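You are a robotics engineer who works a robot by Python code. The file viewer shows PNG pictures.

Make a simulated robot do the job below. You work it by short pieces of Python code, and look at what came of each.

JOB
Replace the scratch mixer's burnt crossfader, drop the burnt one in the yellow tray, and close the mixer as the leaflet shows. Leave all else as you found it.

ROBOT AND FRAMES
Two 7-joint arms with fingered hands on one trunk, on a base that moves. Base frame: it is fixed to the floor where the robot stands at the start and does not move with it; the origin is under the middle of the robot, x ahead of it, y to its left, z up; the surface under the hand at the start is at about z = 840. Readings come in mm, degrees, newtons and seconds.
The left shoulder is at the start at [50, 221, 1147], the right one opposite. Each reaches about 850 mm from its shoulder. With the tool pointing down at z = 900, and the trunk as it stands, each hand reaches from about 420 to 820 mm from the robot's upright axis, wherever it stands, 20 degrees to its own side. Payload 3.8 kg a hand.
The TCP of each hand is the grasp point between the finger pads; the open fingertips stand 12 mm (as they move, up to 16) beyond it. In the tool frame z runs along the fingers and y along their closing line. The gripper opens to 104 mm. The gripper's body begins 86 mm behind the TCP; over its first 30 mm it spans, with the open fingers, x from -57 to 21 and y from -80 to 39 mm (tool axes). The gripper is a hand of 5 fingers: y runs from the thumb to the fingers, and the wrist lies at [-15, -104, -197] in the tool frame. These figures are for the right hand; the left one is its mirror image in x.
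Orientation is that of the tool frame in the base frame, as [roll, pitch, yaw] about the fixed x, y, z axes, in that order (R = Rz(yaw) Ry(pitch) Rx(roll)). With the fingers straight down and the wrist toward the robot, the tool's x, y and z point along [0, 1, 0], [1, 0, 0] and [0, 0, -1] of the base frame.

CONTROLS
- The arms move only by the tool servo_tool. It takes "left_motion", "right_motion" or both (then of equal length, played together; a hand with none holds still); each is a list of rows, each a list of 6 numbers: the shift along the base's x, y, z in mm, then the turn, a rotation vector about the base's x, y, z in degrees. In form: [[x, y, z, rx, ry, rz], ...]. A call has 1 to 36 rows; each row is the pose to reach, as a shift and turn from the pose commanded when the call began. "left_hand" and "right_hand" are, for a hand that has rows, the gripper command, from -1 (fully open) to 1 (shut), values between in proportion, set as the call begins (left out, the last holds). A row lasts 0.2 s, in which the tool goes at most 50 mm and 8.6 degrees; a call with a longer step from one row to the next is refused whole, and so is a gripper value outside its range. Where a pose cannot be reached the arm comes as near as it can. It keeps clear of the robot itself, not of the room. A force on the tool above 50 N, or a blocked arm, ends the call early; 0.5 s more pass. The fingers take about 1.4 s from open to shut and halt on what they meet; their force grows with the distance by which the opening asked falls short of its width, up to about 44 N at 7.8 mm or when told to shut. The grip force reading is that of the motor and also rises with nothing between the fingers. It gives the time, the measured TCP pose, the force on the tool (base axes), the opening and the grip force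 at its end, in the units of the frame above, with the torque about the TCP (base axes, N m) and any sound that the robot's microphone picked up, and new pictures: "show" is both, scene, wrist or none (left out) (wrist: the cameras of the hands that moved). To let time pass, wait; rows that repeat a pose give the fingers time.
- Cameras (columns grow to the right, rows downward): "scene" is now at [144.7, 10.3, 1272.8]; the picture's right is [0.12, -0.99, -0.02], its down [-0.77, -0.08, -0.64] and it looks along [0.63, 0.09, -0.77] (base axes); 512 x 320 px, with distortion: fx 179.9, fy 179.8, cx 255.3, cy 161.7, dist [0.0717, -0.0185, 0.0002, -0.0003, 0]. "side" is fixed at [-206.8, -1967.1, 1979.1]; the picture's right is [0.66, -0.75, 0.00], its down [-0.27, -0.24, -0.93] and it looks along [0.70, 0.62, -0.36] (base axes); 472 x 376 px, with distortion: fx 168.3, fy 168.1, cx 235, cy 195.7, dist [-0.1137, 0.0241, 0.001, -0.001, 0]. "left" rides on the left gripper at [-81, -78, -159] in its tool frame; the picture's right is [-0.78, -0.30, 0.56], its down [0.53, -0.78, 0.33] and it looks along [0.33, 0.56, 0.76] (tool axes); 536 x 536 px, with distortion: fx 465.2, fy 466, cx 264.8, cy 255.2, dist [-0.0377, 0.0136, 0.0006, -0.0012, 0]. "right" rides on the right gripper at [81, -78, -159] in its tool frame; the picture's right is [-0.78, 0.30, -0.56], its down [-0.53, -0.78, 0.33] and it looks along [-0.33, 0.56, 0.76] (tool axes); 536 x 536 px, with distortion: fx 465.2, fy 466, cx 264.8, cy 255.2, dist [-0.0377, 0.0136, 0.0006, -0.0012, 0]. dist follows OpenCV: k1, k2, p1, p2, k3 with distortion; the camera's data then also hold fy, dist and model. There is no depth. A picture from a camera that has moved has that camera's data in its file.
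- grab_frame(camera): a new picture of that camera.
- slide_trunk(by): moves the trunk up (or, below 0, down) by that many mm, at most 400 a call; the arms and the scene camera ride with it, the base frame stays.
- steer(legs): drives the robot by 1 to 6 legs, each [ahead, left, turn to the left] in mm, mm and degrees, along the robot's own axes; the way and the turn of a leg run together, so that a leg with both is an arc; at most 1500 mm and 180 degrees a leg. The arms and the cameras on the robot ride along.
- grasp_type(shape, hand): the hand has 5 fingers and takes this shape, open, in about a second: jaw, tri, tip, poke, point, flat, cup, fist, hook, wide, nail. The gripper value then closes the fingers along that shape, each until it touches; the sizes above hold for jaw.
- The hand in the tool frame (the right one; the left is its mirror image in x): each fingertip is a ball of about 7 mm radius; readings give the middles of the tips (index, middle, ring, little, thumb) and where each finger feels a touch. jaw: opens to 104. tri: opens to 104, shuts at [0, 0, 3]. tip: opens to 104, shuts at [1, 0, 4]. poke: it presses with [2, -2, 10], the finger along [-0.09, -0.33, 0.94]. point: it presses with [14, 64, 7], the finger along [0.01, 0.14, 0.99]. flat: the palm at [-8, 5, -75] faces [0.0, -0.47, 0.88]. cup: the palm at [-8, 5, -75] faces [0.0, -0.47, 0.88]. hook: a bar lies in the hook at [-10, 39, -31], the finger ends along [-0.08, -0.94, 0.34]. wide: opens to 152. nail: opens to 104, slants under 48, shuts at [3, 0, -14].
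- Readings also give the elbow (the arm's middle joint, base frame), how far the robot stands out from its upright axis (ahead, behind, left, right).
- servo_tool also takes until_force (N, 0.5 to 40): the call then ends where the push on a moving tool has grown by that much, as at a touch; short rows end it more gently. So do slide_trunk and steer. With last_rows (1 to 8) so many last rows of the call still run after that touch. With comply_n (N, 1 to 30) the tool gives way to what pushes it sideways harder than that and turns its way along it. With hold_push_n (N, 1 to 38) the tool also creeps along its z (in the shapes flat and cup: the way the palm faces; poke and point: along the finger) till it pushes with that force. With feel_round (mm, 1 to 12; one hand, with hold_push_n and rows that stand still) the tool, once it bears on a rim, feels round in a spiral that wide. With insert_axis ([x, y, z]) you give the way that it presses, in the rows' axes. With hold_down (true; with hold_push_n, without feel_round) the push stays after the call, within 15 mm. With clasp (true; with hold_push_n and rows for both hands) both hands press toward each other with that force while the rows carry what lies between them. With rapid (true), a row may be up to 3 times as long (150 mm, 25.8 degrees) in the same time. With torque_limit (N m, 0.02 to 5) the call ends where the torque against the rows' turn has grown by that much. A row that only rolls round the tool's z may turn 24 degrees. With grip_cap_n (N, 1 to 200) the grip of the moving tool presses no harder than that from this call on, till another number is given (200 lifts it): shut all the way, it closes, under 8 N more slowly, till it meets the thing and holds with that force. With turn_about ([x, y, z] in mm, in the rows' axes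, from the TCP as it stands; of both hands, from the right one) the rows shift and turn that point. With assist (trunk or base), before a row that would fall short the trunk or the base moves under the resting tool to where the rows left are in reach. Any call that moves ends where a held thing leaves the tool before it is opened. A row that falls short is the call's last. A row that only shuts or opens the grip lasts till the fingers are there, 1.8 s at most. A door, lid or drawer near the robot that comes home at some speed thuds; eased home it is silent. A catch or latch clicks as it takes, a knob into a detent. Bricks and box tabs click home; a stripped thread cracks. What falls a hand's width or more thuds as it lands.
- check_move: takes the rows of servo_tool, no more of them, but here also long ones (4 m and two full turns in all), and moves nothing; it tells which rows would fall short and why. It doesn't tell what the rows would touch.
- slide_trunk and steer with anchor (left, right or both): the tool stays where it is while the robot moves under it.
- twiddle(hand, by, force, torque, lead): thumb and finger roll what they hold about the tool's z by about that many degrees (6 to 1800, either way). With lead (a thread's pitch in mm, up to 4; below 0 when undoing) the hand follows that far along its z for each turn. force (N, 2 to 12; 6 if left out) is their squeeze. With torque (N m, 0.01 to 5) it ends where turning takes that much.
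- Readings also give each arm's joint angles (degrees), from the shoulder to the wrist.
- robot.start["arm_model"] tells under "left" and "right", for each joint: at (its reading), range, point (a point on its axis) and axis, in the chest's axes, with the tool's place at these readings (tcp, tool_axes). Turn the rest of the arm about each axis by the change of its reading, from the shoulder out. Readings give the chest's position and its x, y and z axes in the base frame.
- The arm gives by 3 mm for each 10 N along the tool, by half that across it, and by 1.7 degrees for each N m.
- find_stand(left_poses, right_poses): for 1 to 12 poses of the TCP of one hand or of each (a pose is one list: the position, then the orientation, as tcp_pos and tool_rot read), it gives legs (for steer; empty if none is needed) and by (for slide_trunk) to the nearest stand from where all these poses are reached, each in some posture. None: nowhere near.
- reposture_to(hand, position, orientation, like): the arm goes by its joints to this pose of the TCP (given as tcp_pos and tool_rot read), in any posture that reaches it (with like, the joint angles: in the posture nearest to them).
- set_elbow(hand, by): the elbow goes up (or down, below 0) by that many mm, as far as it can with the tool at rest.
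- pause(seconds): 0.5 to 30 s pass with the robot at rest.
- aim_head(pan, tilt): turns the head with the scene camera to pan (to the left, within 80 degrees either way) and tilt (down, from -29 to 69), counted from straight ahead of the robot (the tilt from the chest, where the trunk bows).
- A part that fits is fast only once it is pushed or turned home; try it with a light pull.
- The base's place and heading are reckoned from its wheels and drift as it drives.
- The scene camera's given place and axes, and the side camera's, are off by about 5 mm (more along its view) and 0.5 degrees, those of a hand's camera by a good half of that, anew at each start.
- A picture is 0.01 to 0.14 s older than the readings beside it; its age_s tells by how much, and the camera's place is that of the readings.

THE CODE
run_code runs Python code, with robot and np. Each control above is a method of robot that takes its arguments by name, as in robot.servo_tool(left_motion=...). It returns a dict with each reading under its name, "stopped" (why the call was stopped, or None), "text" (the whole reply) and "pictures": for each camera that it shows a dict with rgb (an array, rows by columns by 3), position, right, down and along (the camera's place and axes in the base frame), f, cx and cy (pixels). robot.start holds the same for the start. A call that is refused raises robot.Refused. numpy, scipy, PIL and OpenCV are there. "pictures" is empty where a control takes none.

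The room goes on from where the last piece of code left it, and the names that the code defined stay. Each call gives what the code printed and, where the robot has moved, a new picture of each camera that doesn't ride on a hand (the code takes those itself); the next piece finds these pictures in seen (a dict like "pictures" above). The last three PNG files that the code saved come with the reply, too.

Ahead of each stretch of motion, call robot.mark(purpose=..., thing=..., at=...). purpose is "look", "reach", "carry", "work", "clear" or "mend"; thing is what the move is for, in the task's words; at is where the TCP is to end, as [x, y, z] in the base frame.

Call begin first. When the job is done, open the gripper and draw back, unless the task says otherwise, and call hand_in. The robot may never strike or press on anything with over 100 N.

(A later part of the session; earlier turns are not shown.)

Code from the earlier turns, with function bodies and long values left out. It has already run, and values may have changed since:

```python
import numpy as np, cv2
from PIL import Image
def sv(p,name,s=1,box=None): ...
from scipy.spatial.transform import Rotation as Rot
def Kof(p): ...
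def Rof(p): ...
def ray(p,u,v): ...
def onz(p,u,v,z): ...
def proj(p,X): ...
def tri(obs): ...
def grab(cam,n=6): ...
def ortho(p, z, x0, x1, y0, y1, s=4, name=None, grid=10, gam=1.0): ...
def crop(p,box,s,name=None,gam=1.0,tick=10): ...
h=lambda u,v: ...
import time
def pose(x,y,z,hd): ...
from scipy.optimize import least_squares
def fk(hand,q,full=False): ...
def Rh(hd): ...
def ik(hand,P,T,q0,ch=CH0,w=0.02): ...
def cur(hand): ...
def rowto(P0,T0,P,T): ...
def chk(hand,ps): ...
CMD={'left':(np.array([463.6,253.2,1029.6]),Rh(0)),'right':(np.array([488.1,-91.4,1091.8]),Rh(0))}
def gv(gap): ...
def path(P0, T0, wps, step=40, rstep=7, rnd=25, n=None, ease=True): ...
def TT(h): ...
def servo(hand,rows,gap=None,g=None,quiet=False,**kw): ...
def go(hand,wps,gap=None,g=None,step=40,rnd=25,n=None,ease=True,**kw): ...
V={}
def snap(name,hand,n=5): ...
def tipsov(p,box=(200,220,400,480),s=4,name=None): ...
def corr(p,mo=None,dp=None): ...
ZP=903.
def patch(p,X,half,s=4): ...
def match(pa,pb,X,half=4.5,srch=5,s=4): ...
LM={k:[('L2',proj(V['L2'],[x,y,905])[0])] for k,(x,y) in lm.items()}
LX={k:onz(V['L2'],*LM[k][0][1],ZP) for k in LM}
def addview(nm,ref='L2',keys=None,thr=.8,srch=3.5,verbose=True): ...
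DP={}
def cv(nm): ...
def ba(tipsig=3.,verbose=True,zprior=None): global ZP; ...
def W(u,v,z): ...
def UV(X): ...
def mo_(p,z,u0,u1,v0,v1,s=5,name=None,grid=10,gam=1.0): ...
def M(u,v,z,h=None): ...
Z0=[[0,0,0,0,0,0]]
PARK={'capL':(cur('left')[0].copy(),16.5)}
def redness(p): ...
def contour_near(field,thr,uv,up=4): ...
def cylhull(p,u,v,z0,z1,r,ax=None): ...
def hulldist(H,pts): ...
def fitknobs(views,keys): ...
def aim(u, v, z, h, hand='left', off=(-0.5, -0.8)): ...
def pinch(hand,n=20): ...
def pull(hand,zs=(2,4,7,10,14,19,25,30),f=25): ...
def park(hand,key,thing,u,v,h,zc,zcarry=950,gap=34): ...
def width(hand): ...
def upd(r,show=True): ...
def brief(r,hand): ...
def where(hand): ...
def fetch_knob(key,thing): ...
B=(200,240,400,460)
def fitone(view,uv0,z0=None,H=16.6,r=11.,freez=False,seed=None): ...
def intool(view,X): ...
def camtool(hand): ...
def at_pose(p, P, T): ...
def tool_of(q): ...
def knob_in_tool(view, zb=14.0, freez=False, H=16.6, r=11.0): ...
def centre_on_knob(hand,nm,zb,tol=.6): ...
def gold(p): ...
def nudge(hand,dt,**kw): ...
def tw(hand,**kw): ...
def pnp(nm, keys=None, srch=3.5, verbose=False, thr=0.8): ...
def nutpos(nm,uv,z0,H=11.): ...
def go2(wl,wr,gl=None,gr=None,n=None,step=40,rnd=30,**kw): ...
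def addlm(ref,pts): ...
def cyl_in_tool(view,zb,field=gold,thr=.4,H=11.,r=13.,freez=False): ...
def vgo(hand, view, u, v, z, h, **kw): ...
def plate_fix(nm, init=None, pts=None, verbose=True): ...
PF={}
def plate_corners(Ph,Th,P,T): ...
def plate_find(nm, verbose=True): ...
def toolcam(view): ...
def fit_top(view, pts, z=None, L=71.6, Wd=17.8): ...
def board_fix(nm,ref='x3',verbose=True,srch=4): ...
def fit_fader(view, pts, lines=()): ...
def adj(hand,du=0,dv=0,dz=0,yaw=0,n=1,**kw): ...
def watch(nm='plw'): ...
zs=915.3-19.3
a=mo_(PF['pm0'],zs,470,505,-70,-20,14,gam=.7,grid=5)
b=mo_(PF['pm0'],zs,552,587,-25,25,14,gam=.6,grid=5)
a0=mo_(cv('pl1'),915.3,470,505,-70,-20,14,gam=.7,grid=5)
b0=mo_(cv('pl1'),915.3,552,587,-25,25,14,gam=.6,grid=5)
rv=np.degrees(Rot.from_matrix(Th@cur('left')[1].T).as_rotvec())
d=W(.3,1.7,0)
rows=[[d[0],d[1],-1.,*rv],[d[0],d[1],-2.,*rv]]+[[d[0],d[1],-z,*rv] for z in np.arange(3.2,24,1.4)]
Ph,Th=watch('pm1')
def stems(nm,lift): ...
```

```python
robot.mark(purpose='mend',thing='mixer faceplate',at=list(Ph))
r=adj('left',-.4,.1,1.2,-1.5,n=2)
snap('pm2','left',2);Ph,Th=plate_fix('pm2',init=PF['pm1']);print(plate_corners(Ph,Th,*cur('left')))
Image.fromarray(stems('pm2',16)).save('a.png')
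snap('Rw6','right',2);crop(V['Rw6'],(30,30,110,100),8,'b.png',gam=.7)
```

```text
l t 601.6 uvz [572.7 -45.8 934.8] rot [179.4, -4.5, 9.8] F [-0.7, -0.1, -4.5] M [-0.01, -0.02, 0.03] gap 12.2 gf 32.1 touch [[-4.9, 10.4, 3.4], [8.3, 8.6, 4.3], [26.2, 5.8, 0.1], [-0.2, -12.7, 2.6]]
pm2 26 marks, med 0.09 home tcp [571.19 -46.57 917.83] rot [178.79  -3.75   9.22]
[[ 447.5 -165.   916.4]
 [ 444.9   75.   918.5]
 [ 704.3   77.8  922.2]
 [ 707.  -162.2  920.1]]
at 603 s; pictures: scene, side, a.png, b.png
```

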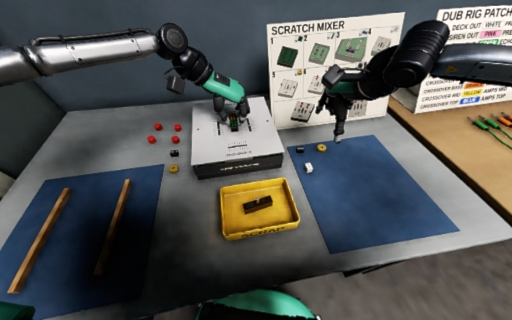

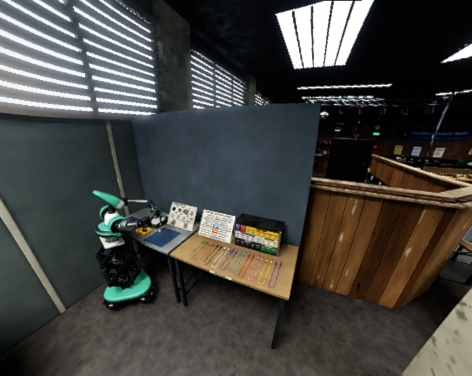

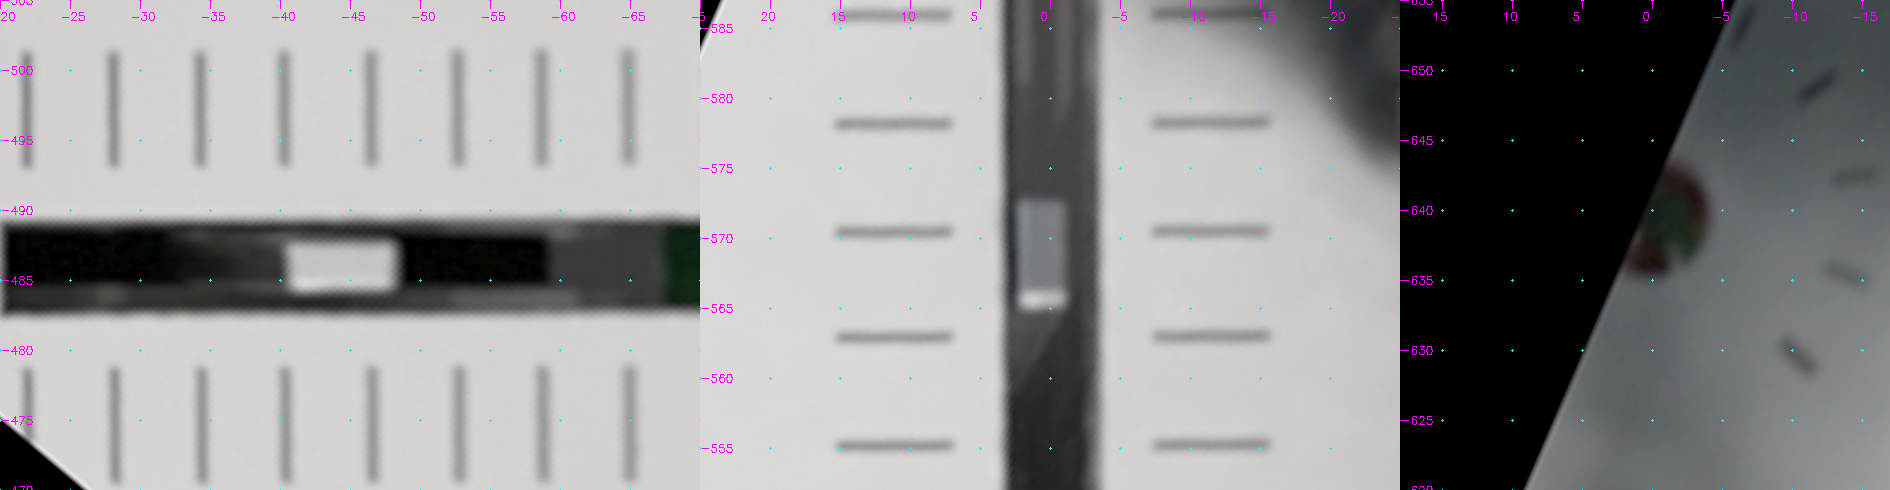

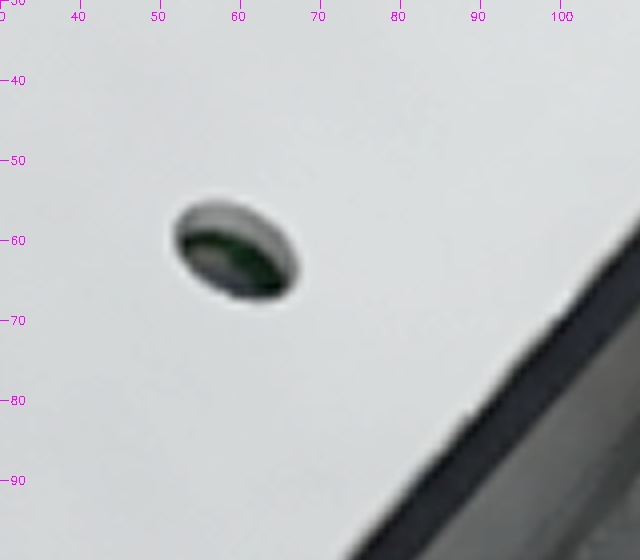

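```python
robot.mark(purpose='work',thing='mixer faceplate',at=list(Ph))
rv=np.degrees(Rot.from_matrix(Th@cur('left')[1].T).as_rotvec());rv[2]=-.4;print(rv.round(2))
d=W(-.5,0,0)
rows=[[d[0],d[1],-z,*rv] for z in (0.5,2.5,4.5,6.5,8.5,10.5,12.5,14.5,16,17.2,18.4,19.6,20.8)]
r=servo('left',[[float(x) for x in q] for q in rows],until_force=4)
snap('pm3','left',2);Ph,Th=plate_find('pm3');print(plate_corners(Ph,Th,*cur('left')))
sv(V['pm3'],'a.png',2)
snap('Rw7','right',2);crop(V['Rw7'],(0,0,160,200),5,'b.png',gam=.7)
```

```text
[-0.72  0.64 -0.4 ]
l t 606.1 uvz [571.3 -45.4 918.6] rot [178.9, -3.7, 9.3] F [0.4, 0.4, -2.7] M [0.01, 0.0, 0.0] gap 12.2 gf 32.3 touch [[-4.7, 10.4, 3.3], [8.6, 7.9, 4.3], [25.2, 6.1, -0.3], [0.3, -13.1, 3.1]]
   > stopped in row 13 (left hand): the force on the tool changed by as much as was asked; the commanded pose now lies on the row's line, as far along as the tool got
pm3 26 marks, med 0.12 home tcp [571.15 -46.56 917.67] rot [179.    -3.79   9.27]
[[ 444.7 -163.5  903.7]
 [ 444.6   76.5  903.3]
 [ 704.1   76.7  902.8]
 [ 704.2 -163.3  903.2]]
at 608 s; pictures: scene, side, a.png, b.png
```

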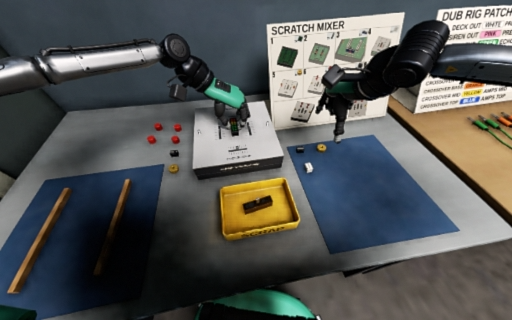

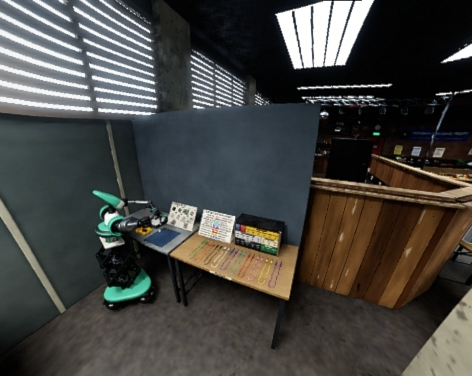

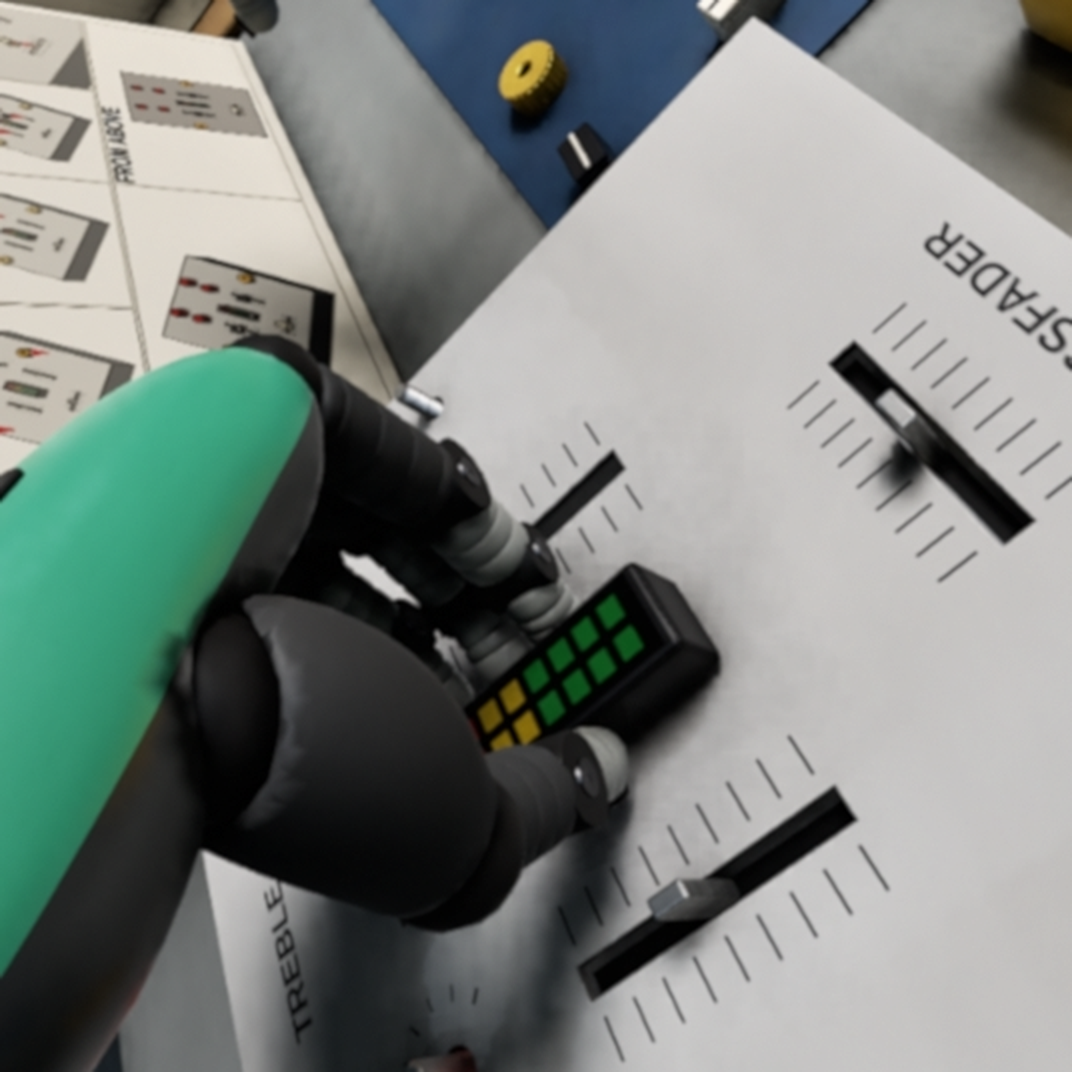

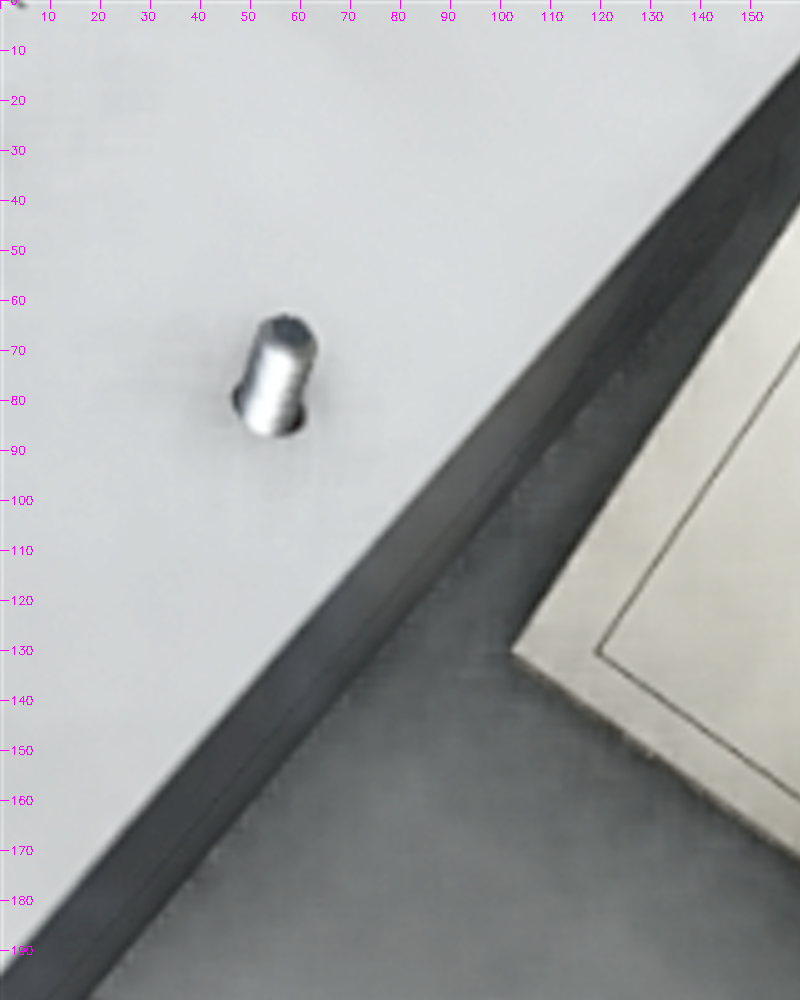

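```python
r=servo('left',[[0,0,-z,0,0,0] for z in (1.2,2.2,2.2)])
robot.mark(purpose='clear',thing='mixer faceplate',at=list(M(571,-46,955)))
r=servo('left',Z0,gap=38)
snap('pm4','left',3);Ph,Th=plate_fix('pm4',init=PF['pm3']);print(plate_corners(Ph,Th,*cur('left')))
Image.fromarray(stems('pm4',0)).save('a.png')
print(nutpos('park_nutL',(498,146),839.8),cyl_in_tool('park_nutL',12))
x=cyl_in_tool('park_nutL',12);Pn=PARK['nutL'][0]+Rh(0)@np.array([x[0],x[1],0]);print(UV(Pn))
robot.mark(purpose='reach',thing='left thumb nut',at=[Pn[0],Pn[1],853])
P=UV(CMD['left'][0]);q=UV(Pn)
r=go('left',[(*W(P[0],P[1],955),CMD['left'][1]),M(q[0],q[1],950,0),M(q[0],q[1],905,0)],rnd=25,step=34);assert not r['stopped']
upd(robot.grasp_type(shape='tip',hand='left'),False)
snap('g0','left',3);sv(V['g0'],'b.png',2)
```

```text
l t 610.9 uvz [571.5 -45.6 918.6] rot [178.8, -3.9, 9.5] F [1.4, 0.7, 0.6] M [0.0, 0.05, 0.04] gap 12.3 gf 31.9 touch [[-4.0, 10.3, 1.9], [12.5, 7.6, 3.9], [27.9, 5.9, 1.4], [0.4, -13.1, 2.3]]
l t 613.1 uvz [571.4 -45.8 918.7] rot [178.9, -3.9, 9.3] F [0.27, -0.04, -0.69] M [-0.02, -0.01, 0.01] gap 37.2 gf 0.1 touch []
pm4 24 marks, med 0.14 home tcp [570.67 -46.93 917.7 ] rot [178.95  -3.89   9.89]
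[[ 444.  -162.   903.4]
 [ 446.5   77.9  903.2]
 [ 706.    75.2  903.2]
 [ 703.5 -164.7  903.4]]
(array([495.95, 144.53, 841.85]), array([838.41])) [-0.34  0.2  12.  ]
[498.31108815 145.7333422  852.9       ]
l t 617.3 uvz [498.4 145.  902. ] rot [179.9, -0.1, 89.8] F [-0.6, 0.3, 1.1] M [0.03, -0.02, 0.02] gap 37.3 gf 0.1 touch []
at 618 s; pictures: scene, side, a.png, b.png
```

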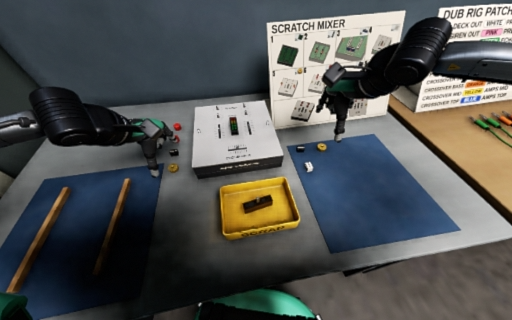

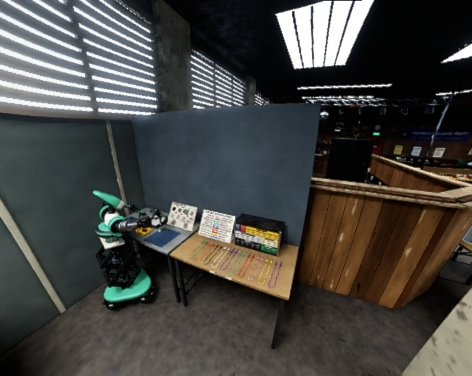

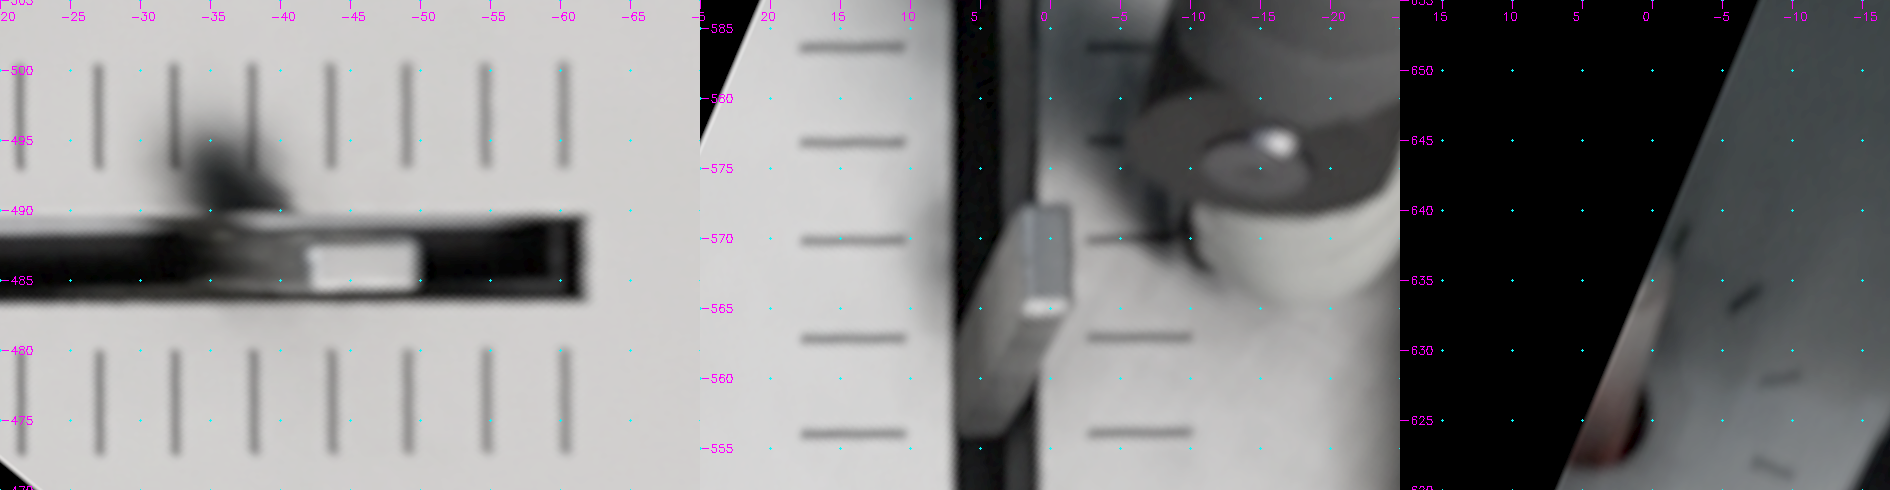

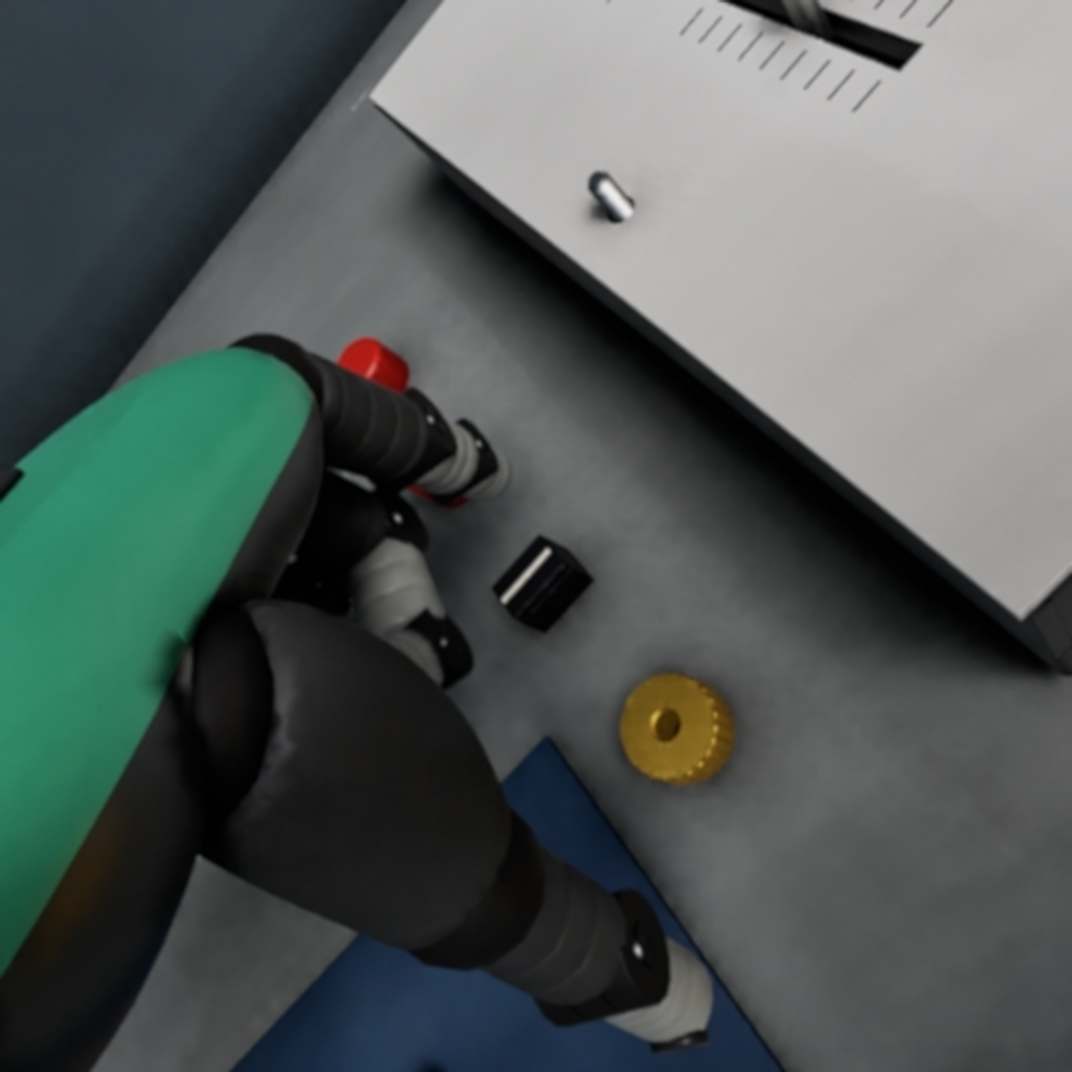

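```python
r=go('left',[aim(q[0],q[1],872,0)],gap=40,n=9)
time.sleep(.6)
snap('g1','left',3);zb=cur('left')[0][2]-840.6;k=cyl_in_tool('g1',zb);print(k,cyl_in_tool('g1',zb,freez=True))
P0,T0=CMD['left'];d=T0@np.array([k[0]+.5,k[1]+.3,0]);dz=853.0-cur('left')[0][2]
r=servo('left',[[d[0],d[1],dz*f,0,0,0] for f in(.35,.7,.9,1)])
snap('g2','left',3);print(cyl_in_tool('g2',12));crop(V['g2'],B,4,'a.png')
```

```text
l t 622.4 uvz [498.9 145.5 870.5] rot [179.9, -0.1, 89.8] F [0.3, 0.0, 0.3] M [0.01, -0.03, 0.03] gap 38.1 gf 0.0 touch []
[-1.59 -0.56 29.9 ] [-1.9  -0.85 29.2 ]
l t 624.7 uvz [497.4 144.8 853.8] rot [179.9, -0.1, 89.8] F [0.3, 0.5, -0.4] M [0.02, -0.01, 0.03] gap 38.1 gf 0.0 touch []
[ 0.13 -0.77 12.  ]
at 625 s; pictures: scene, side, a.png
```

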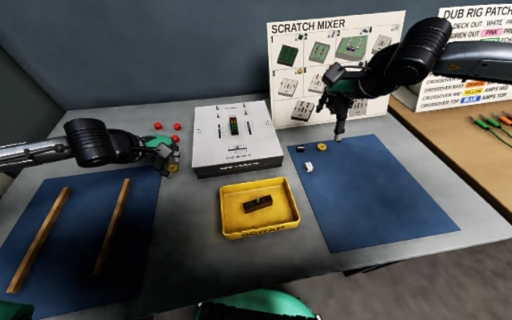

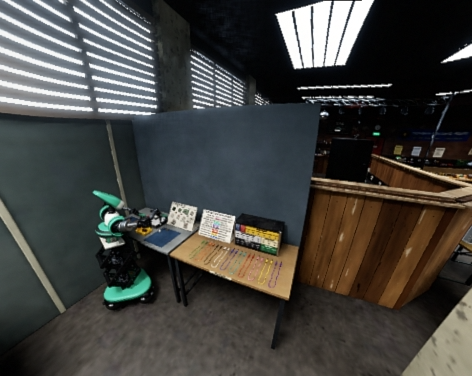

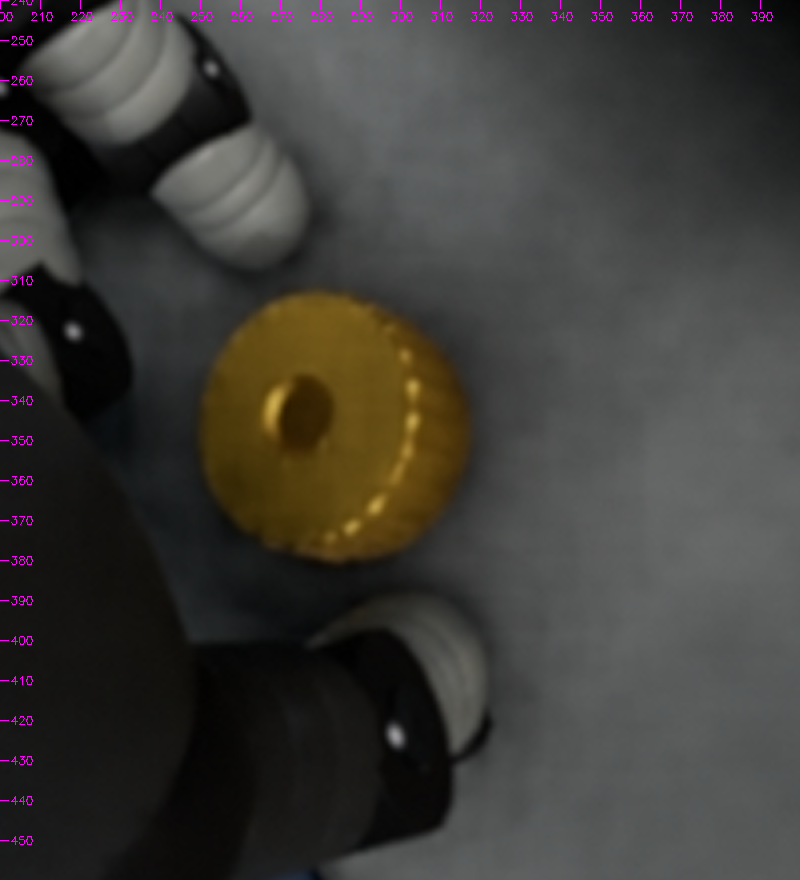

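```python
r=nudge('left',[.3,0,.6],quiet=True)
robot.mark(purpose='carry',thing='left thumb nut',at=list(M(573.5,59.5,920)))
r=pinch('left',10);snap('g3','left',3);print(cyl_in_tool('g3',11.7))
assert 22<width('left')<29
P=UV(CMD['left'][0])
r=go('left',[M(P[0],P[1],945),M(573.6,59.6,945,0),M(573.6,59.6,931,0)],rnd=30,step=24);assert not r['stopped']
snap('g4','left',4);print(cyl_in_tool('g4',11.7));o=pnp('g4',verbose=True)
Image.fromarray(np.hstack([crop(V[k],B,4) for k in('g3','g4')])).save('a.png')
mo_(cv('g0'),ZP,545,605,30,90,12,'b.png')
```

```text
l t 628.9 uvz [497.5 144.9 853.3] rot [179.9, -0.1, 89.8] F [0.28, 0.35, 0.19] M [-0.01, 0.02, 0.03] gap 18.6 gf 9.7 touch [[-0.3, 11.0, 3.6], [0.6, -13.8, 2.7]]
[ 0.35 -2.31 11.7 ]
l t 631.9 uvz [572.5  58.2 930.5] rot [-180.0, -0.1, 89.8] F [-0.2, 0.1, -0.4] M [-0.01, -0.04, 0.0] gap 17.7 gf 10.0 touch [[-0.2, 11.5, 3.9], [0.8, -14.3, 3.2]]
[ 0.1  -2.57 11.7 ]
g4 29 marks; tcp by vision [572.2   58.72 929.82] rms 0.84
at 632 s; pictures: scene, side, a.png, b.png
```

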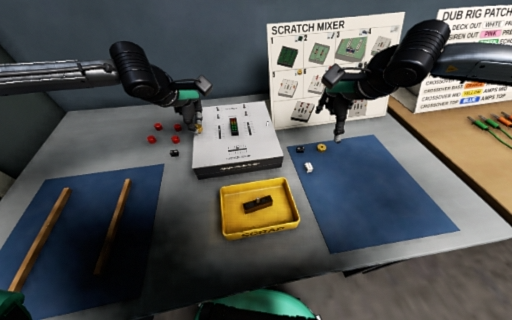

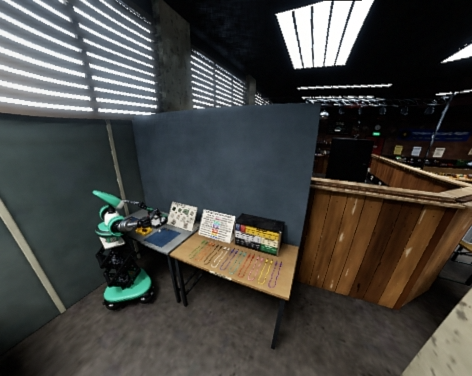

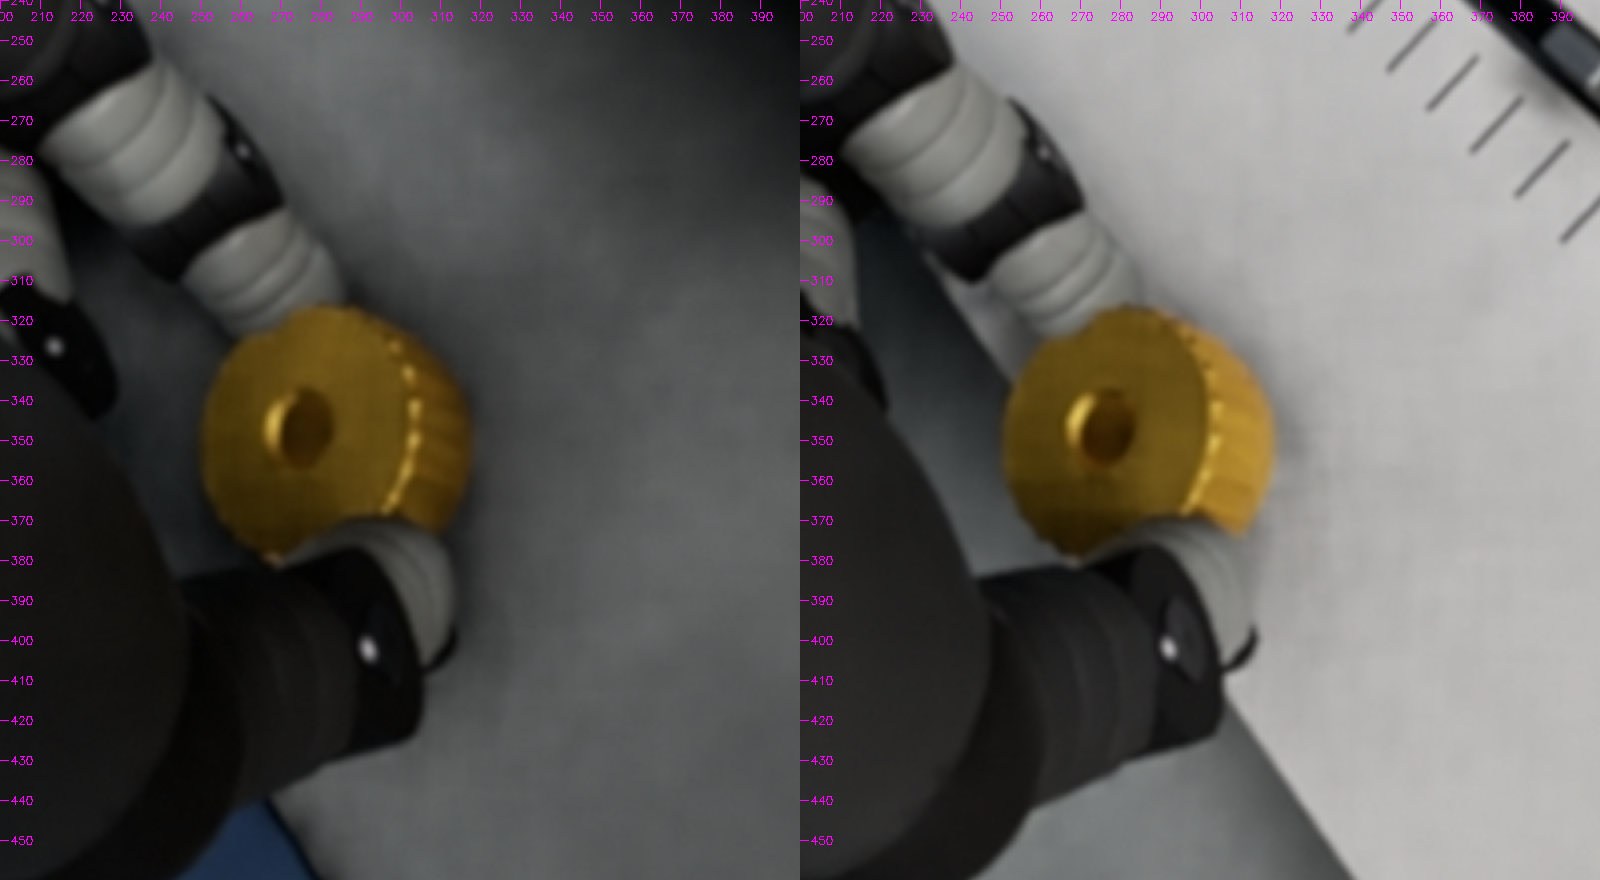

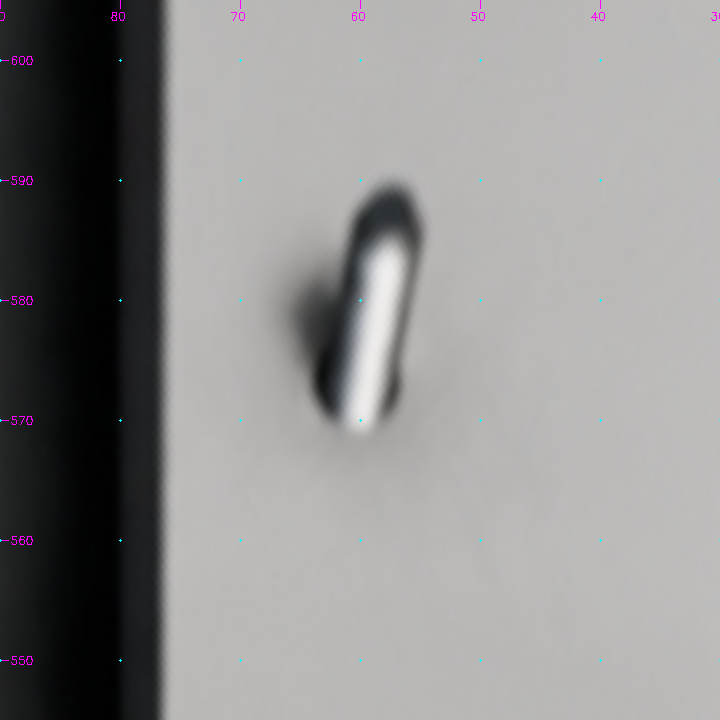

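```python
TH=np.radians(.36);TUV=np.array([-.15,-.3])
def newplate(X):
    u,v,z=UV(X);ru,rv=u-574.3,v+44.5;return W(u-(TUV[0]-TH*rv),v-(TUV[1]+TH*ru),z)
def pnp2(nm,verbose=True,srch=4):
    sd=np.array([1.2,1.2,1.2,.1,.1,.1]);d=np.zeros(6)
    for it in range(2):
        ob=[]
        for k in LM:
            rf,uv=LM[k][0];m=match(cv(rf),corr(V[nm],dp=d),onz(cv(rf),*uv,ZP),srch=srch if it==0 else 2.5)
            if m and m[0]>.85: ob.append((newplate(LX[k]),m[1]))
        X=np.array([o[0] for o in ob]);uv=np.array([o[1] for o in ob])
        s=least_squares(lambda d:np.r_[((proj(corr(V[nm],dp=d),X)-uv)/.3).ravel(),d/sd],d,loss='cauchy',f_scale=1.5);d=s.x
    DP[nm]=d;P,T=tool_of(cv(nm))
    if verbose:print(nm,len(ob),'marks med',(np.median(abs(s.fun))*.3).round(2),'tcp',UV(P).round(2),Rot.from_matrix(T).as_euler('xyz',degrees=True).round(2))
    return P,T
def part_world(nm,k):
    P,T=tool_of(cv(nm));return UV(P+T@np.array(k))
for nm in('pre_nutL','n0'):
    o=pnp(nm);zb=o[0][2]-ZP;print(nm,part_world(nm,cyl_in_tool(nm,zb)).round(2),zb)
for nm in('pre_nutR','m0'):
    o=pnp(nm);zb=o[0][2]-ZP;print(nm,part_world(nm,cyl_in_tool(nm,zb)).round(2),zb)
pnp2('g4');print(part_world('g4',cyl_in_tool('g4',12.3)).round(2))
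```

```text
pre_nutL [574.33  60.25 902.31] 18.387145030493684
n0 [574.38  60.22 902.31] 13.764541655958737
pre_nutR [ 575.3  -149.37  902.3 ] 18.94860046907297
m0 [ 575.34 -149.42  902.31] 13.88211548834056
g4 28 marks med 0.09 tcp [572.91  59.   929.98] [179.99  -0.11  89.89]
[570.83  60.01 917.68]
at 632 s; pictures: none, as the robot has not moved
```

```python
STUD={'L':np.array([574.35,60.2]),'R':np.array([575.3,-149.4])}
w=part_world('g4',cyl_in_tool('g4',13.4));print(w.round(2));e=STUD['L']-w[:2]
r=adj('left',e[0],e[1],-1.0,n=2)
snap('g5','left',3);pnp2('g5');w=part_world('g5',cyl_in_tool('g5',13.4));print(w.round(2));e=STUD['L']-w[:2]
d=W(e[0],e[1],0) if np.hypot(*e)>.5 else np.zeros(3)
robot.mark(purpose='work',thing='left thumb nut',at=list(M(575,60,916)))
r=servo('left',[[d[0],d[1],-z,0,0,0] for z in np.arange(.5,13,1.0)],until_force=2.)
snap('g6','left',3);pnp2('g6');print(part_world('g6',cyl_in_tool('g6',13.4)).round(2))
Image.fromarray(np.hstack([crop(V[k],B,4) for k in('g5','g6')])).save('a.png')
```

```text
[571.44  60.28 916.58]
l t 634.7 uvz [576.3  57.9 928. ] rot [179.9, -0.1, 89.8] F [-0.9, -0.5, 0.1] M [-0.04, 0.04, 0.01] gap 17.7 gf 9.6 touch [[0.1, 11.2, 3.8], [0.6, -14.4, 2.8]]
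g5 28 marks med 0.12 tcp [575.54  58.89 928.77] [179.93  -0.11  89.92]
[574.04  60.18 915.37]
l t 637.5 uvz [576.2  58.7 921.8] rot [179.8, -0.1, 89.8] F [-0.9, -0.4, 1.0] M [0.01, 0.01, 0.0] gap 17.1 gf 10.2 touch [[-1.2, 10.6, 4.5], [0.6, -13.9, 3.9]]
   > stopped in row 11 (left hand): the force on the tool changed by as much as was asked; the commanded pose now lies on the row's line, as far along as the tool got
g6 29 marks med 0.09 tcp [576.02  58.74 919.75] [179.83  -0.11  89.92]
[574.37  59.95 906.34]
at 638 s; pictures: scene, side, a.png
```

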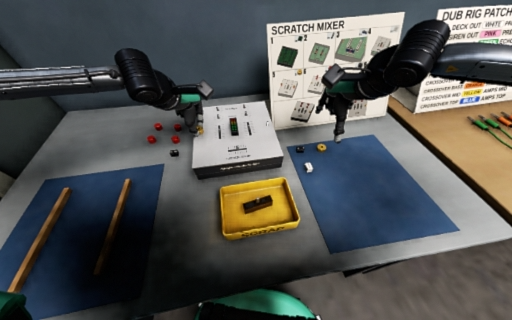

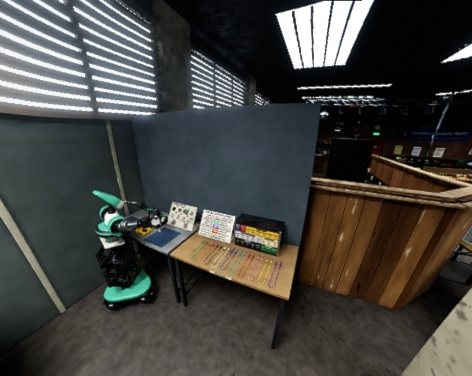

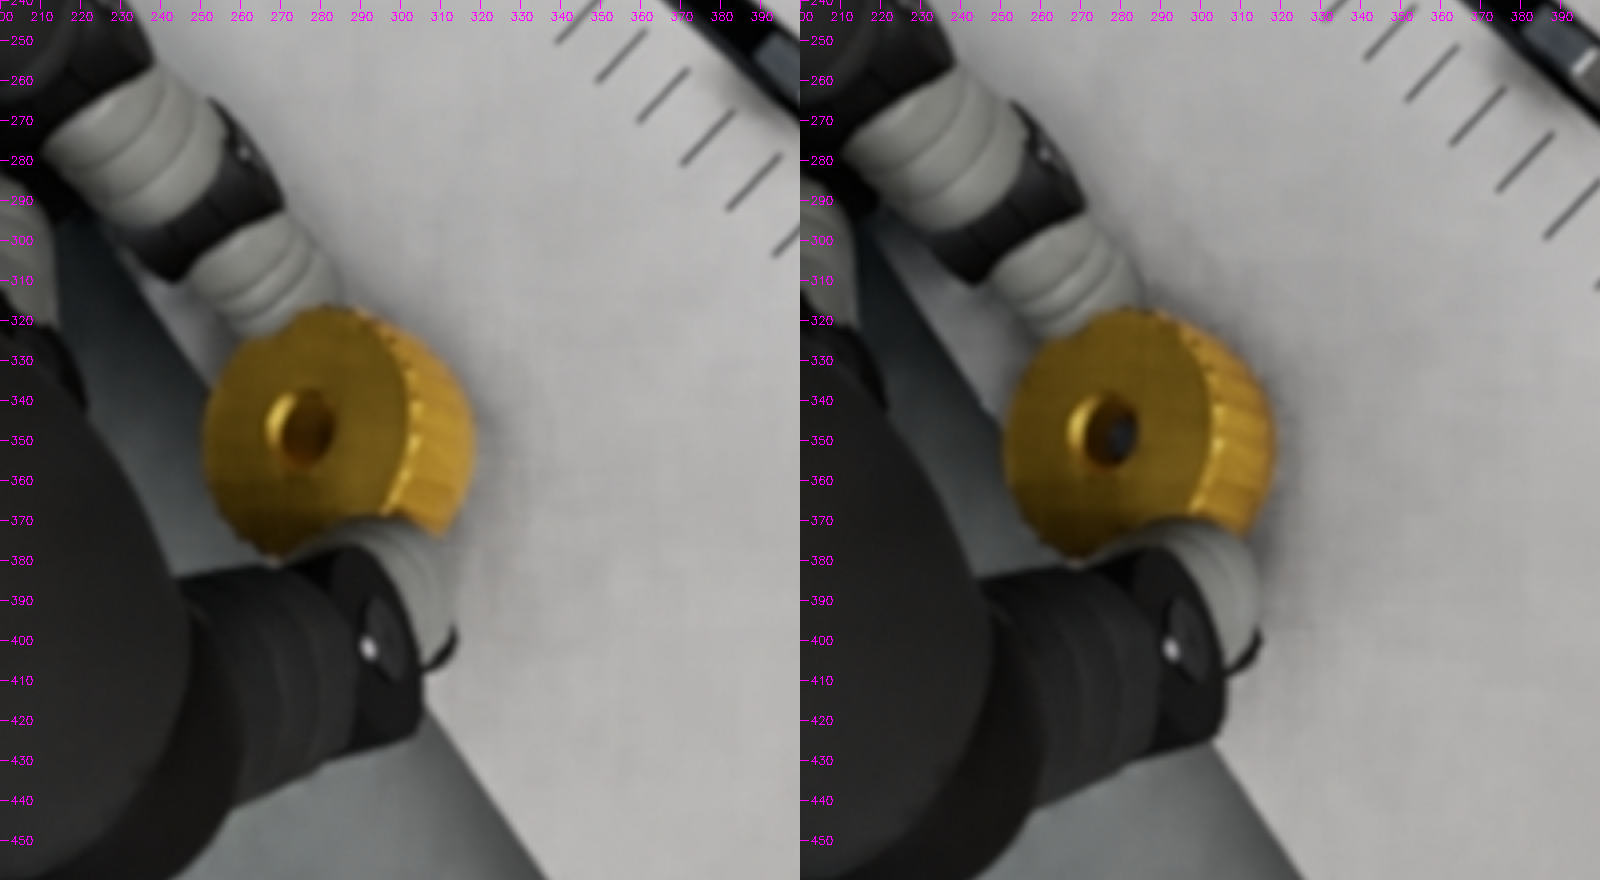

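```python
r=nudge('left',[.6,-1.6,0.3])
r=tw('left',by=1800,force=8,lead=1.0,torque=0.12)
def nutstate(nm,hand,key):
    snap(nm,hand,3);P,T=pnp2(nm);p=cv(nm)
    c=contour_near(gold(p),.4,proj(p,W(*STUD[key],ZP+12)+T@np.array([-7 if hand=='left' else 7,5,0]))[0])
    g=lambda x:hulldist(cylhull(p,*STUD[key],x[0],x[0]+11,13.),c)
    t=least_squares(g,[ZP+1.],loss='soft_l1',f_scale=.5,diff_step=1e-5).x[0]
    print('  nut bottom over plate',round(t-ZP,2),'in tool',(T.T@(W(*STUD[key],t)-P)).round(1));return t
nutstate('g7','left','L');crop(V['g7'],B,4,'a.png')
```

```text
l t 640.1 uvz [575.8  59.  921.9] rot [179.8, -0.1, 89.8] F [2.4, -1.5, 1.6] M [0.01, -0.07, 0.01] gap 16.8 gf 10.3 touch [[-0.9, 11.3, 4.9], [-0.4, -14.2, 2.2]]
l t 699.4 uvz [575.1  59.9 917.8] rot [179.9, -0.1, 89.9] F [0.2, -1.2, 0.4] M [0.01, 0.03, 0.01] gap 21.4 gf 0.1 touch []
   > fingers rolled: 1107.0
   > strokes: 30
g7 27 marks med 0.12 tcp [575.08  59.96 918.29] [179.95  -0.18  90.07]
  nut bottom over plate 0.09 in tool [-0.  -0.8 15.9]
at 700 s; pictures: scene, side, a.png
```

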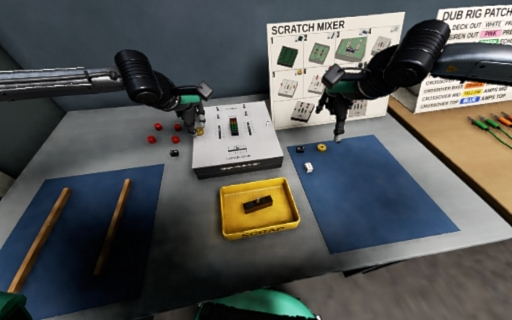

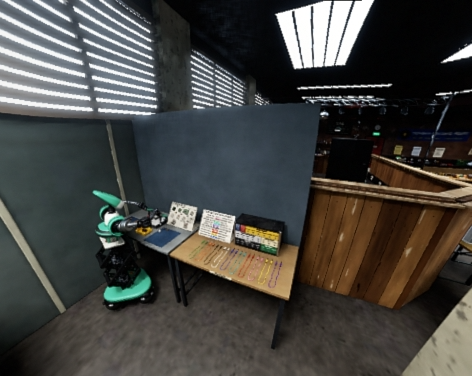

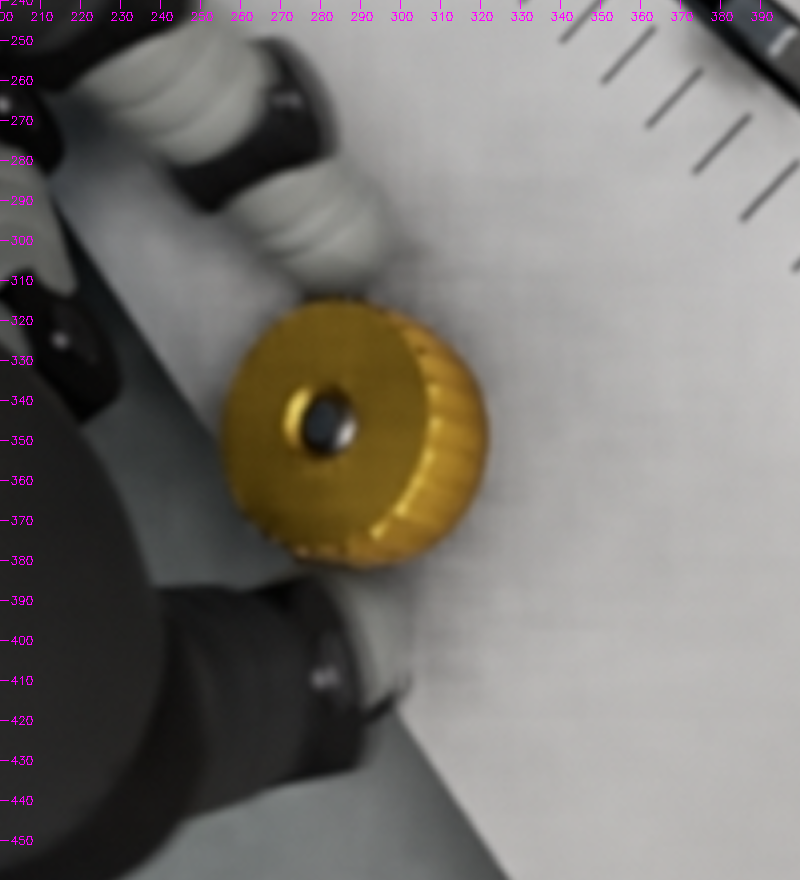

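```python
r=nudge('left',[.3,-.5,2.3])
r=tw('left',by=720,force=10,lead=0.5,torque=0.12)
time.sleep(.5)
nutstate('g8','left','L');crop(V['g8'],B,4,'a.png')
```

```text
l t 702.0 uvz [573.7  60.  914.9] rot [179.9, -0.1, 89.9] F [-0.3, -0.3, -1.0] M [-0.01, 0.03, 0.01] gap 27.3 gf 0.0 touch []
l t 717.1 uvz [575.9  60.  916.3] rot [179.9, -0.1, 89.9] F [-0.53, -0.19, 0.2] M [0.01, 0.03, 0.0] gap 24.7 gf 0.1 touch [[3.7, -23.8, 13.4]]
   > fingers rolled: 161.0
   > strokes: 6
   > stopped: the twist at the wrist rose to the torque asked for
g8 27 marks med 0.11 tcp [574.34  60.56 915.47] [179.89  -0.18  90.08]
  nut bottom over plate -0.06 in tool [-0.4  0.1 13.2]
at 718 s; pictures: scene, side, a.png
```

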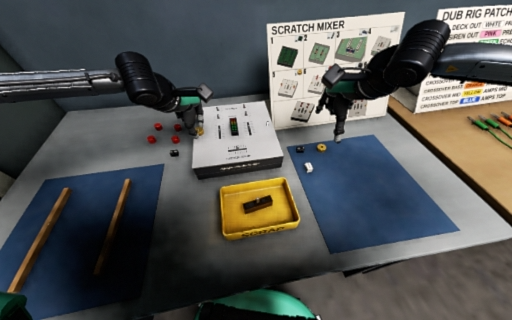

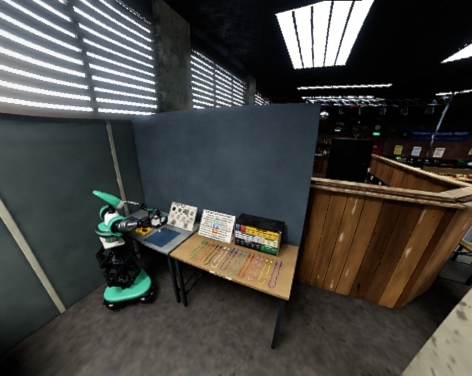

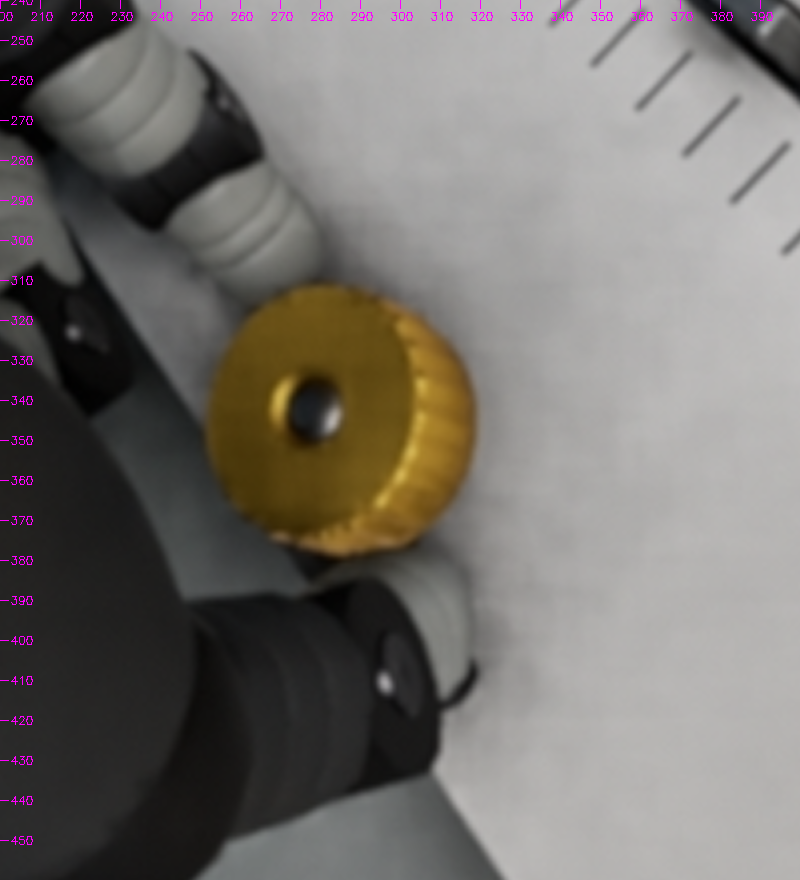

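```python
r=tw('left',by=90,force=12,torque=0.2)
time.sleep(.5)
nutstate('g9','left','L');Image.fromarray(np.hstack([crop(V[k],(240,300,340,400),7) for k in('n0','g8','g9')])).save('a.png')
```

```text
l t 740.4 uvz [569.4  67.6 914. ] rot [179.1, -0.4, 91.2] F [-0.2, 3.9, 1.5] M [0.03, -0.06, -0.21] gap 40.9 gf 0.0 touch [[-3.0, 29.6, 12.1], [0.6, -33.0, 11.8]]
   > fingers rolled: 67.0
   > strokes: 3
   > stopped: the twist at the wrist rose to the torque asked for
g9 26 marks med 0.14 tcp [568.81  67.76 914.69] [179.07  -0.68  91.24]
  nut bottom over plate 0.24 in tool [-6.   7.1 12.2]
at 741 s; pictures: scene, side
```

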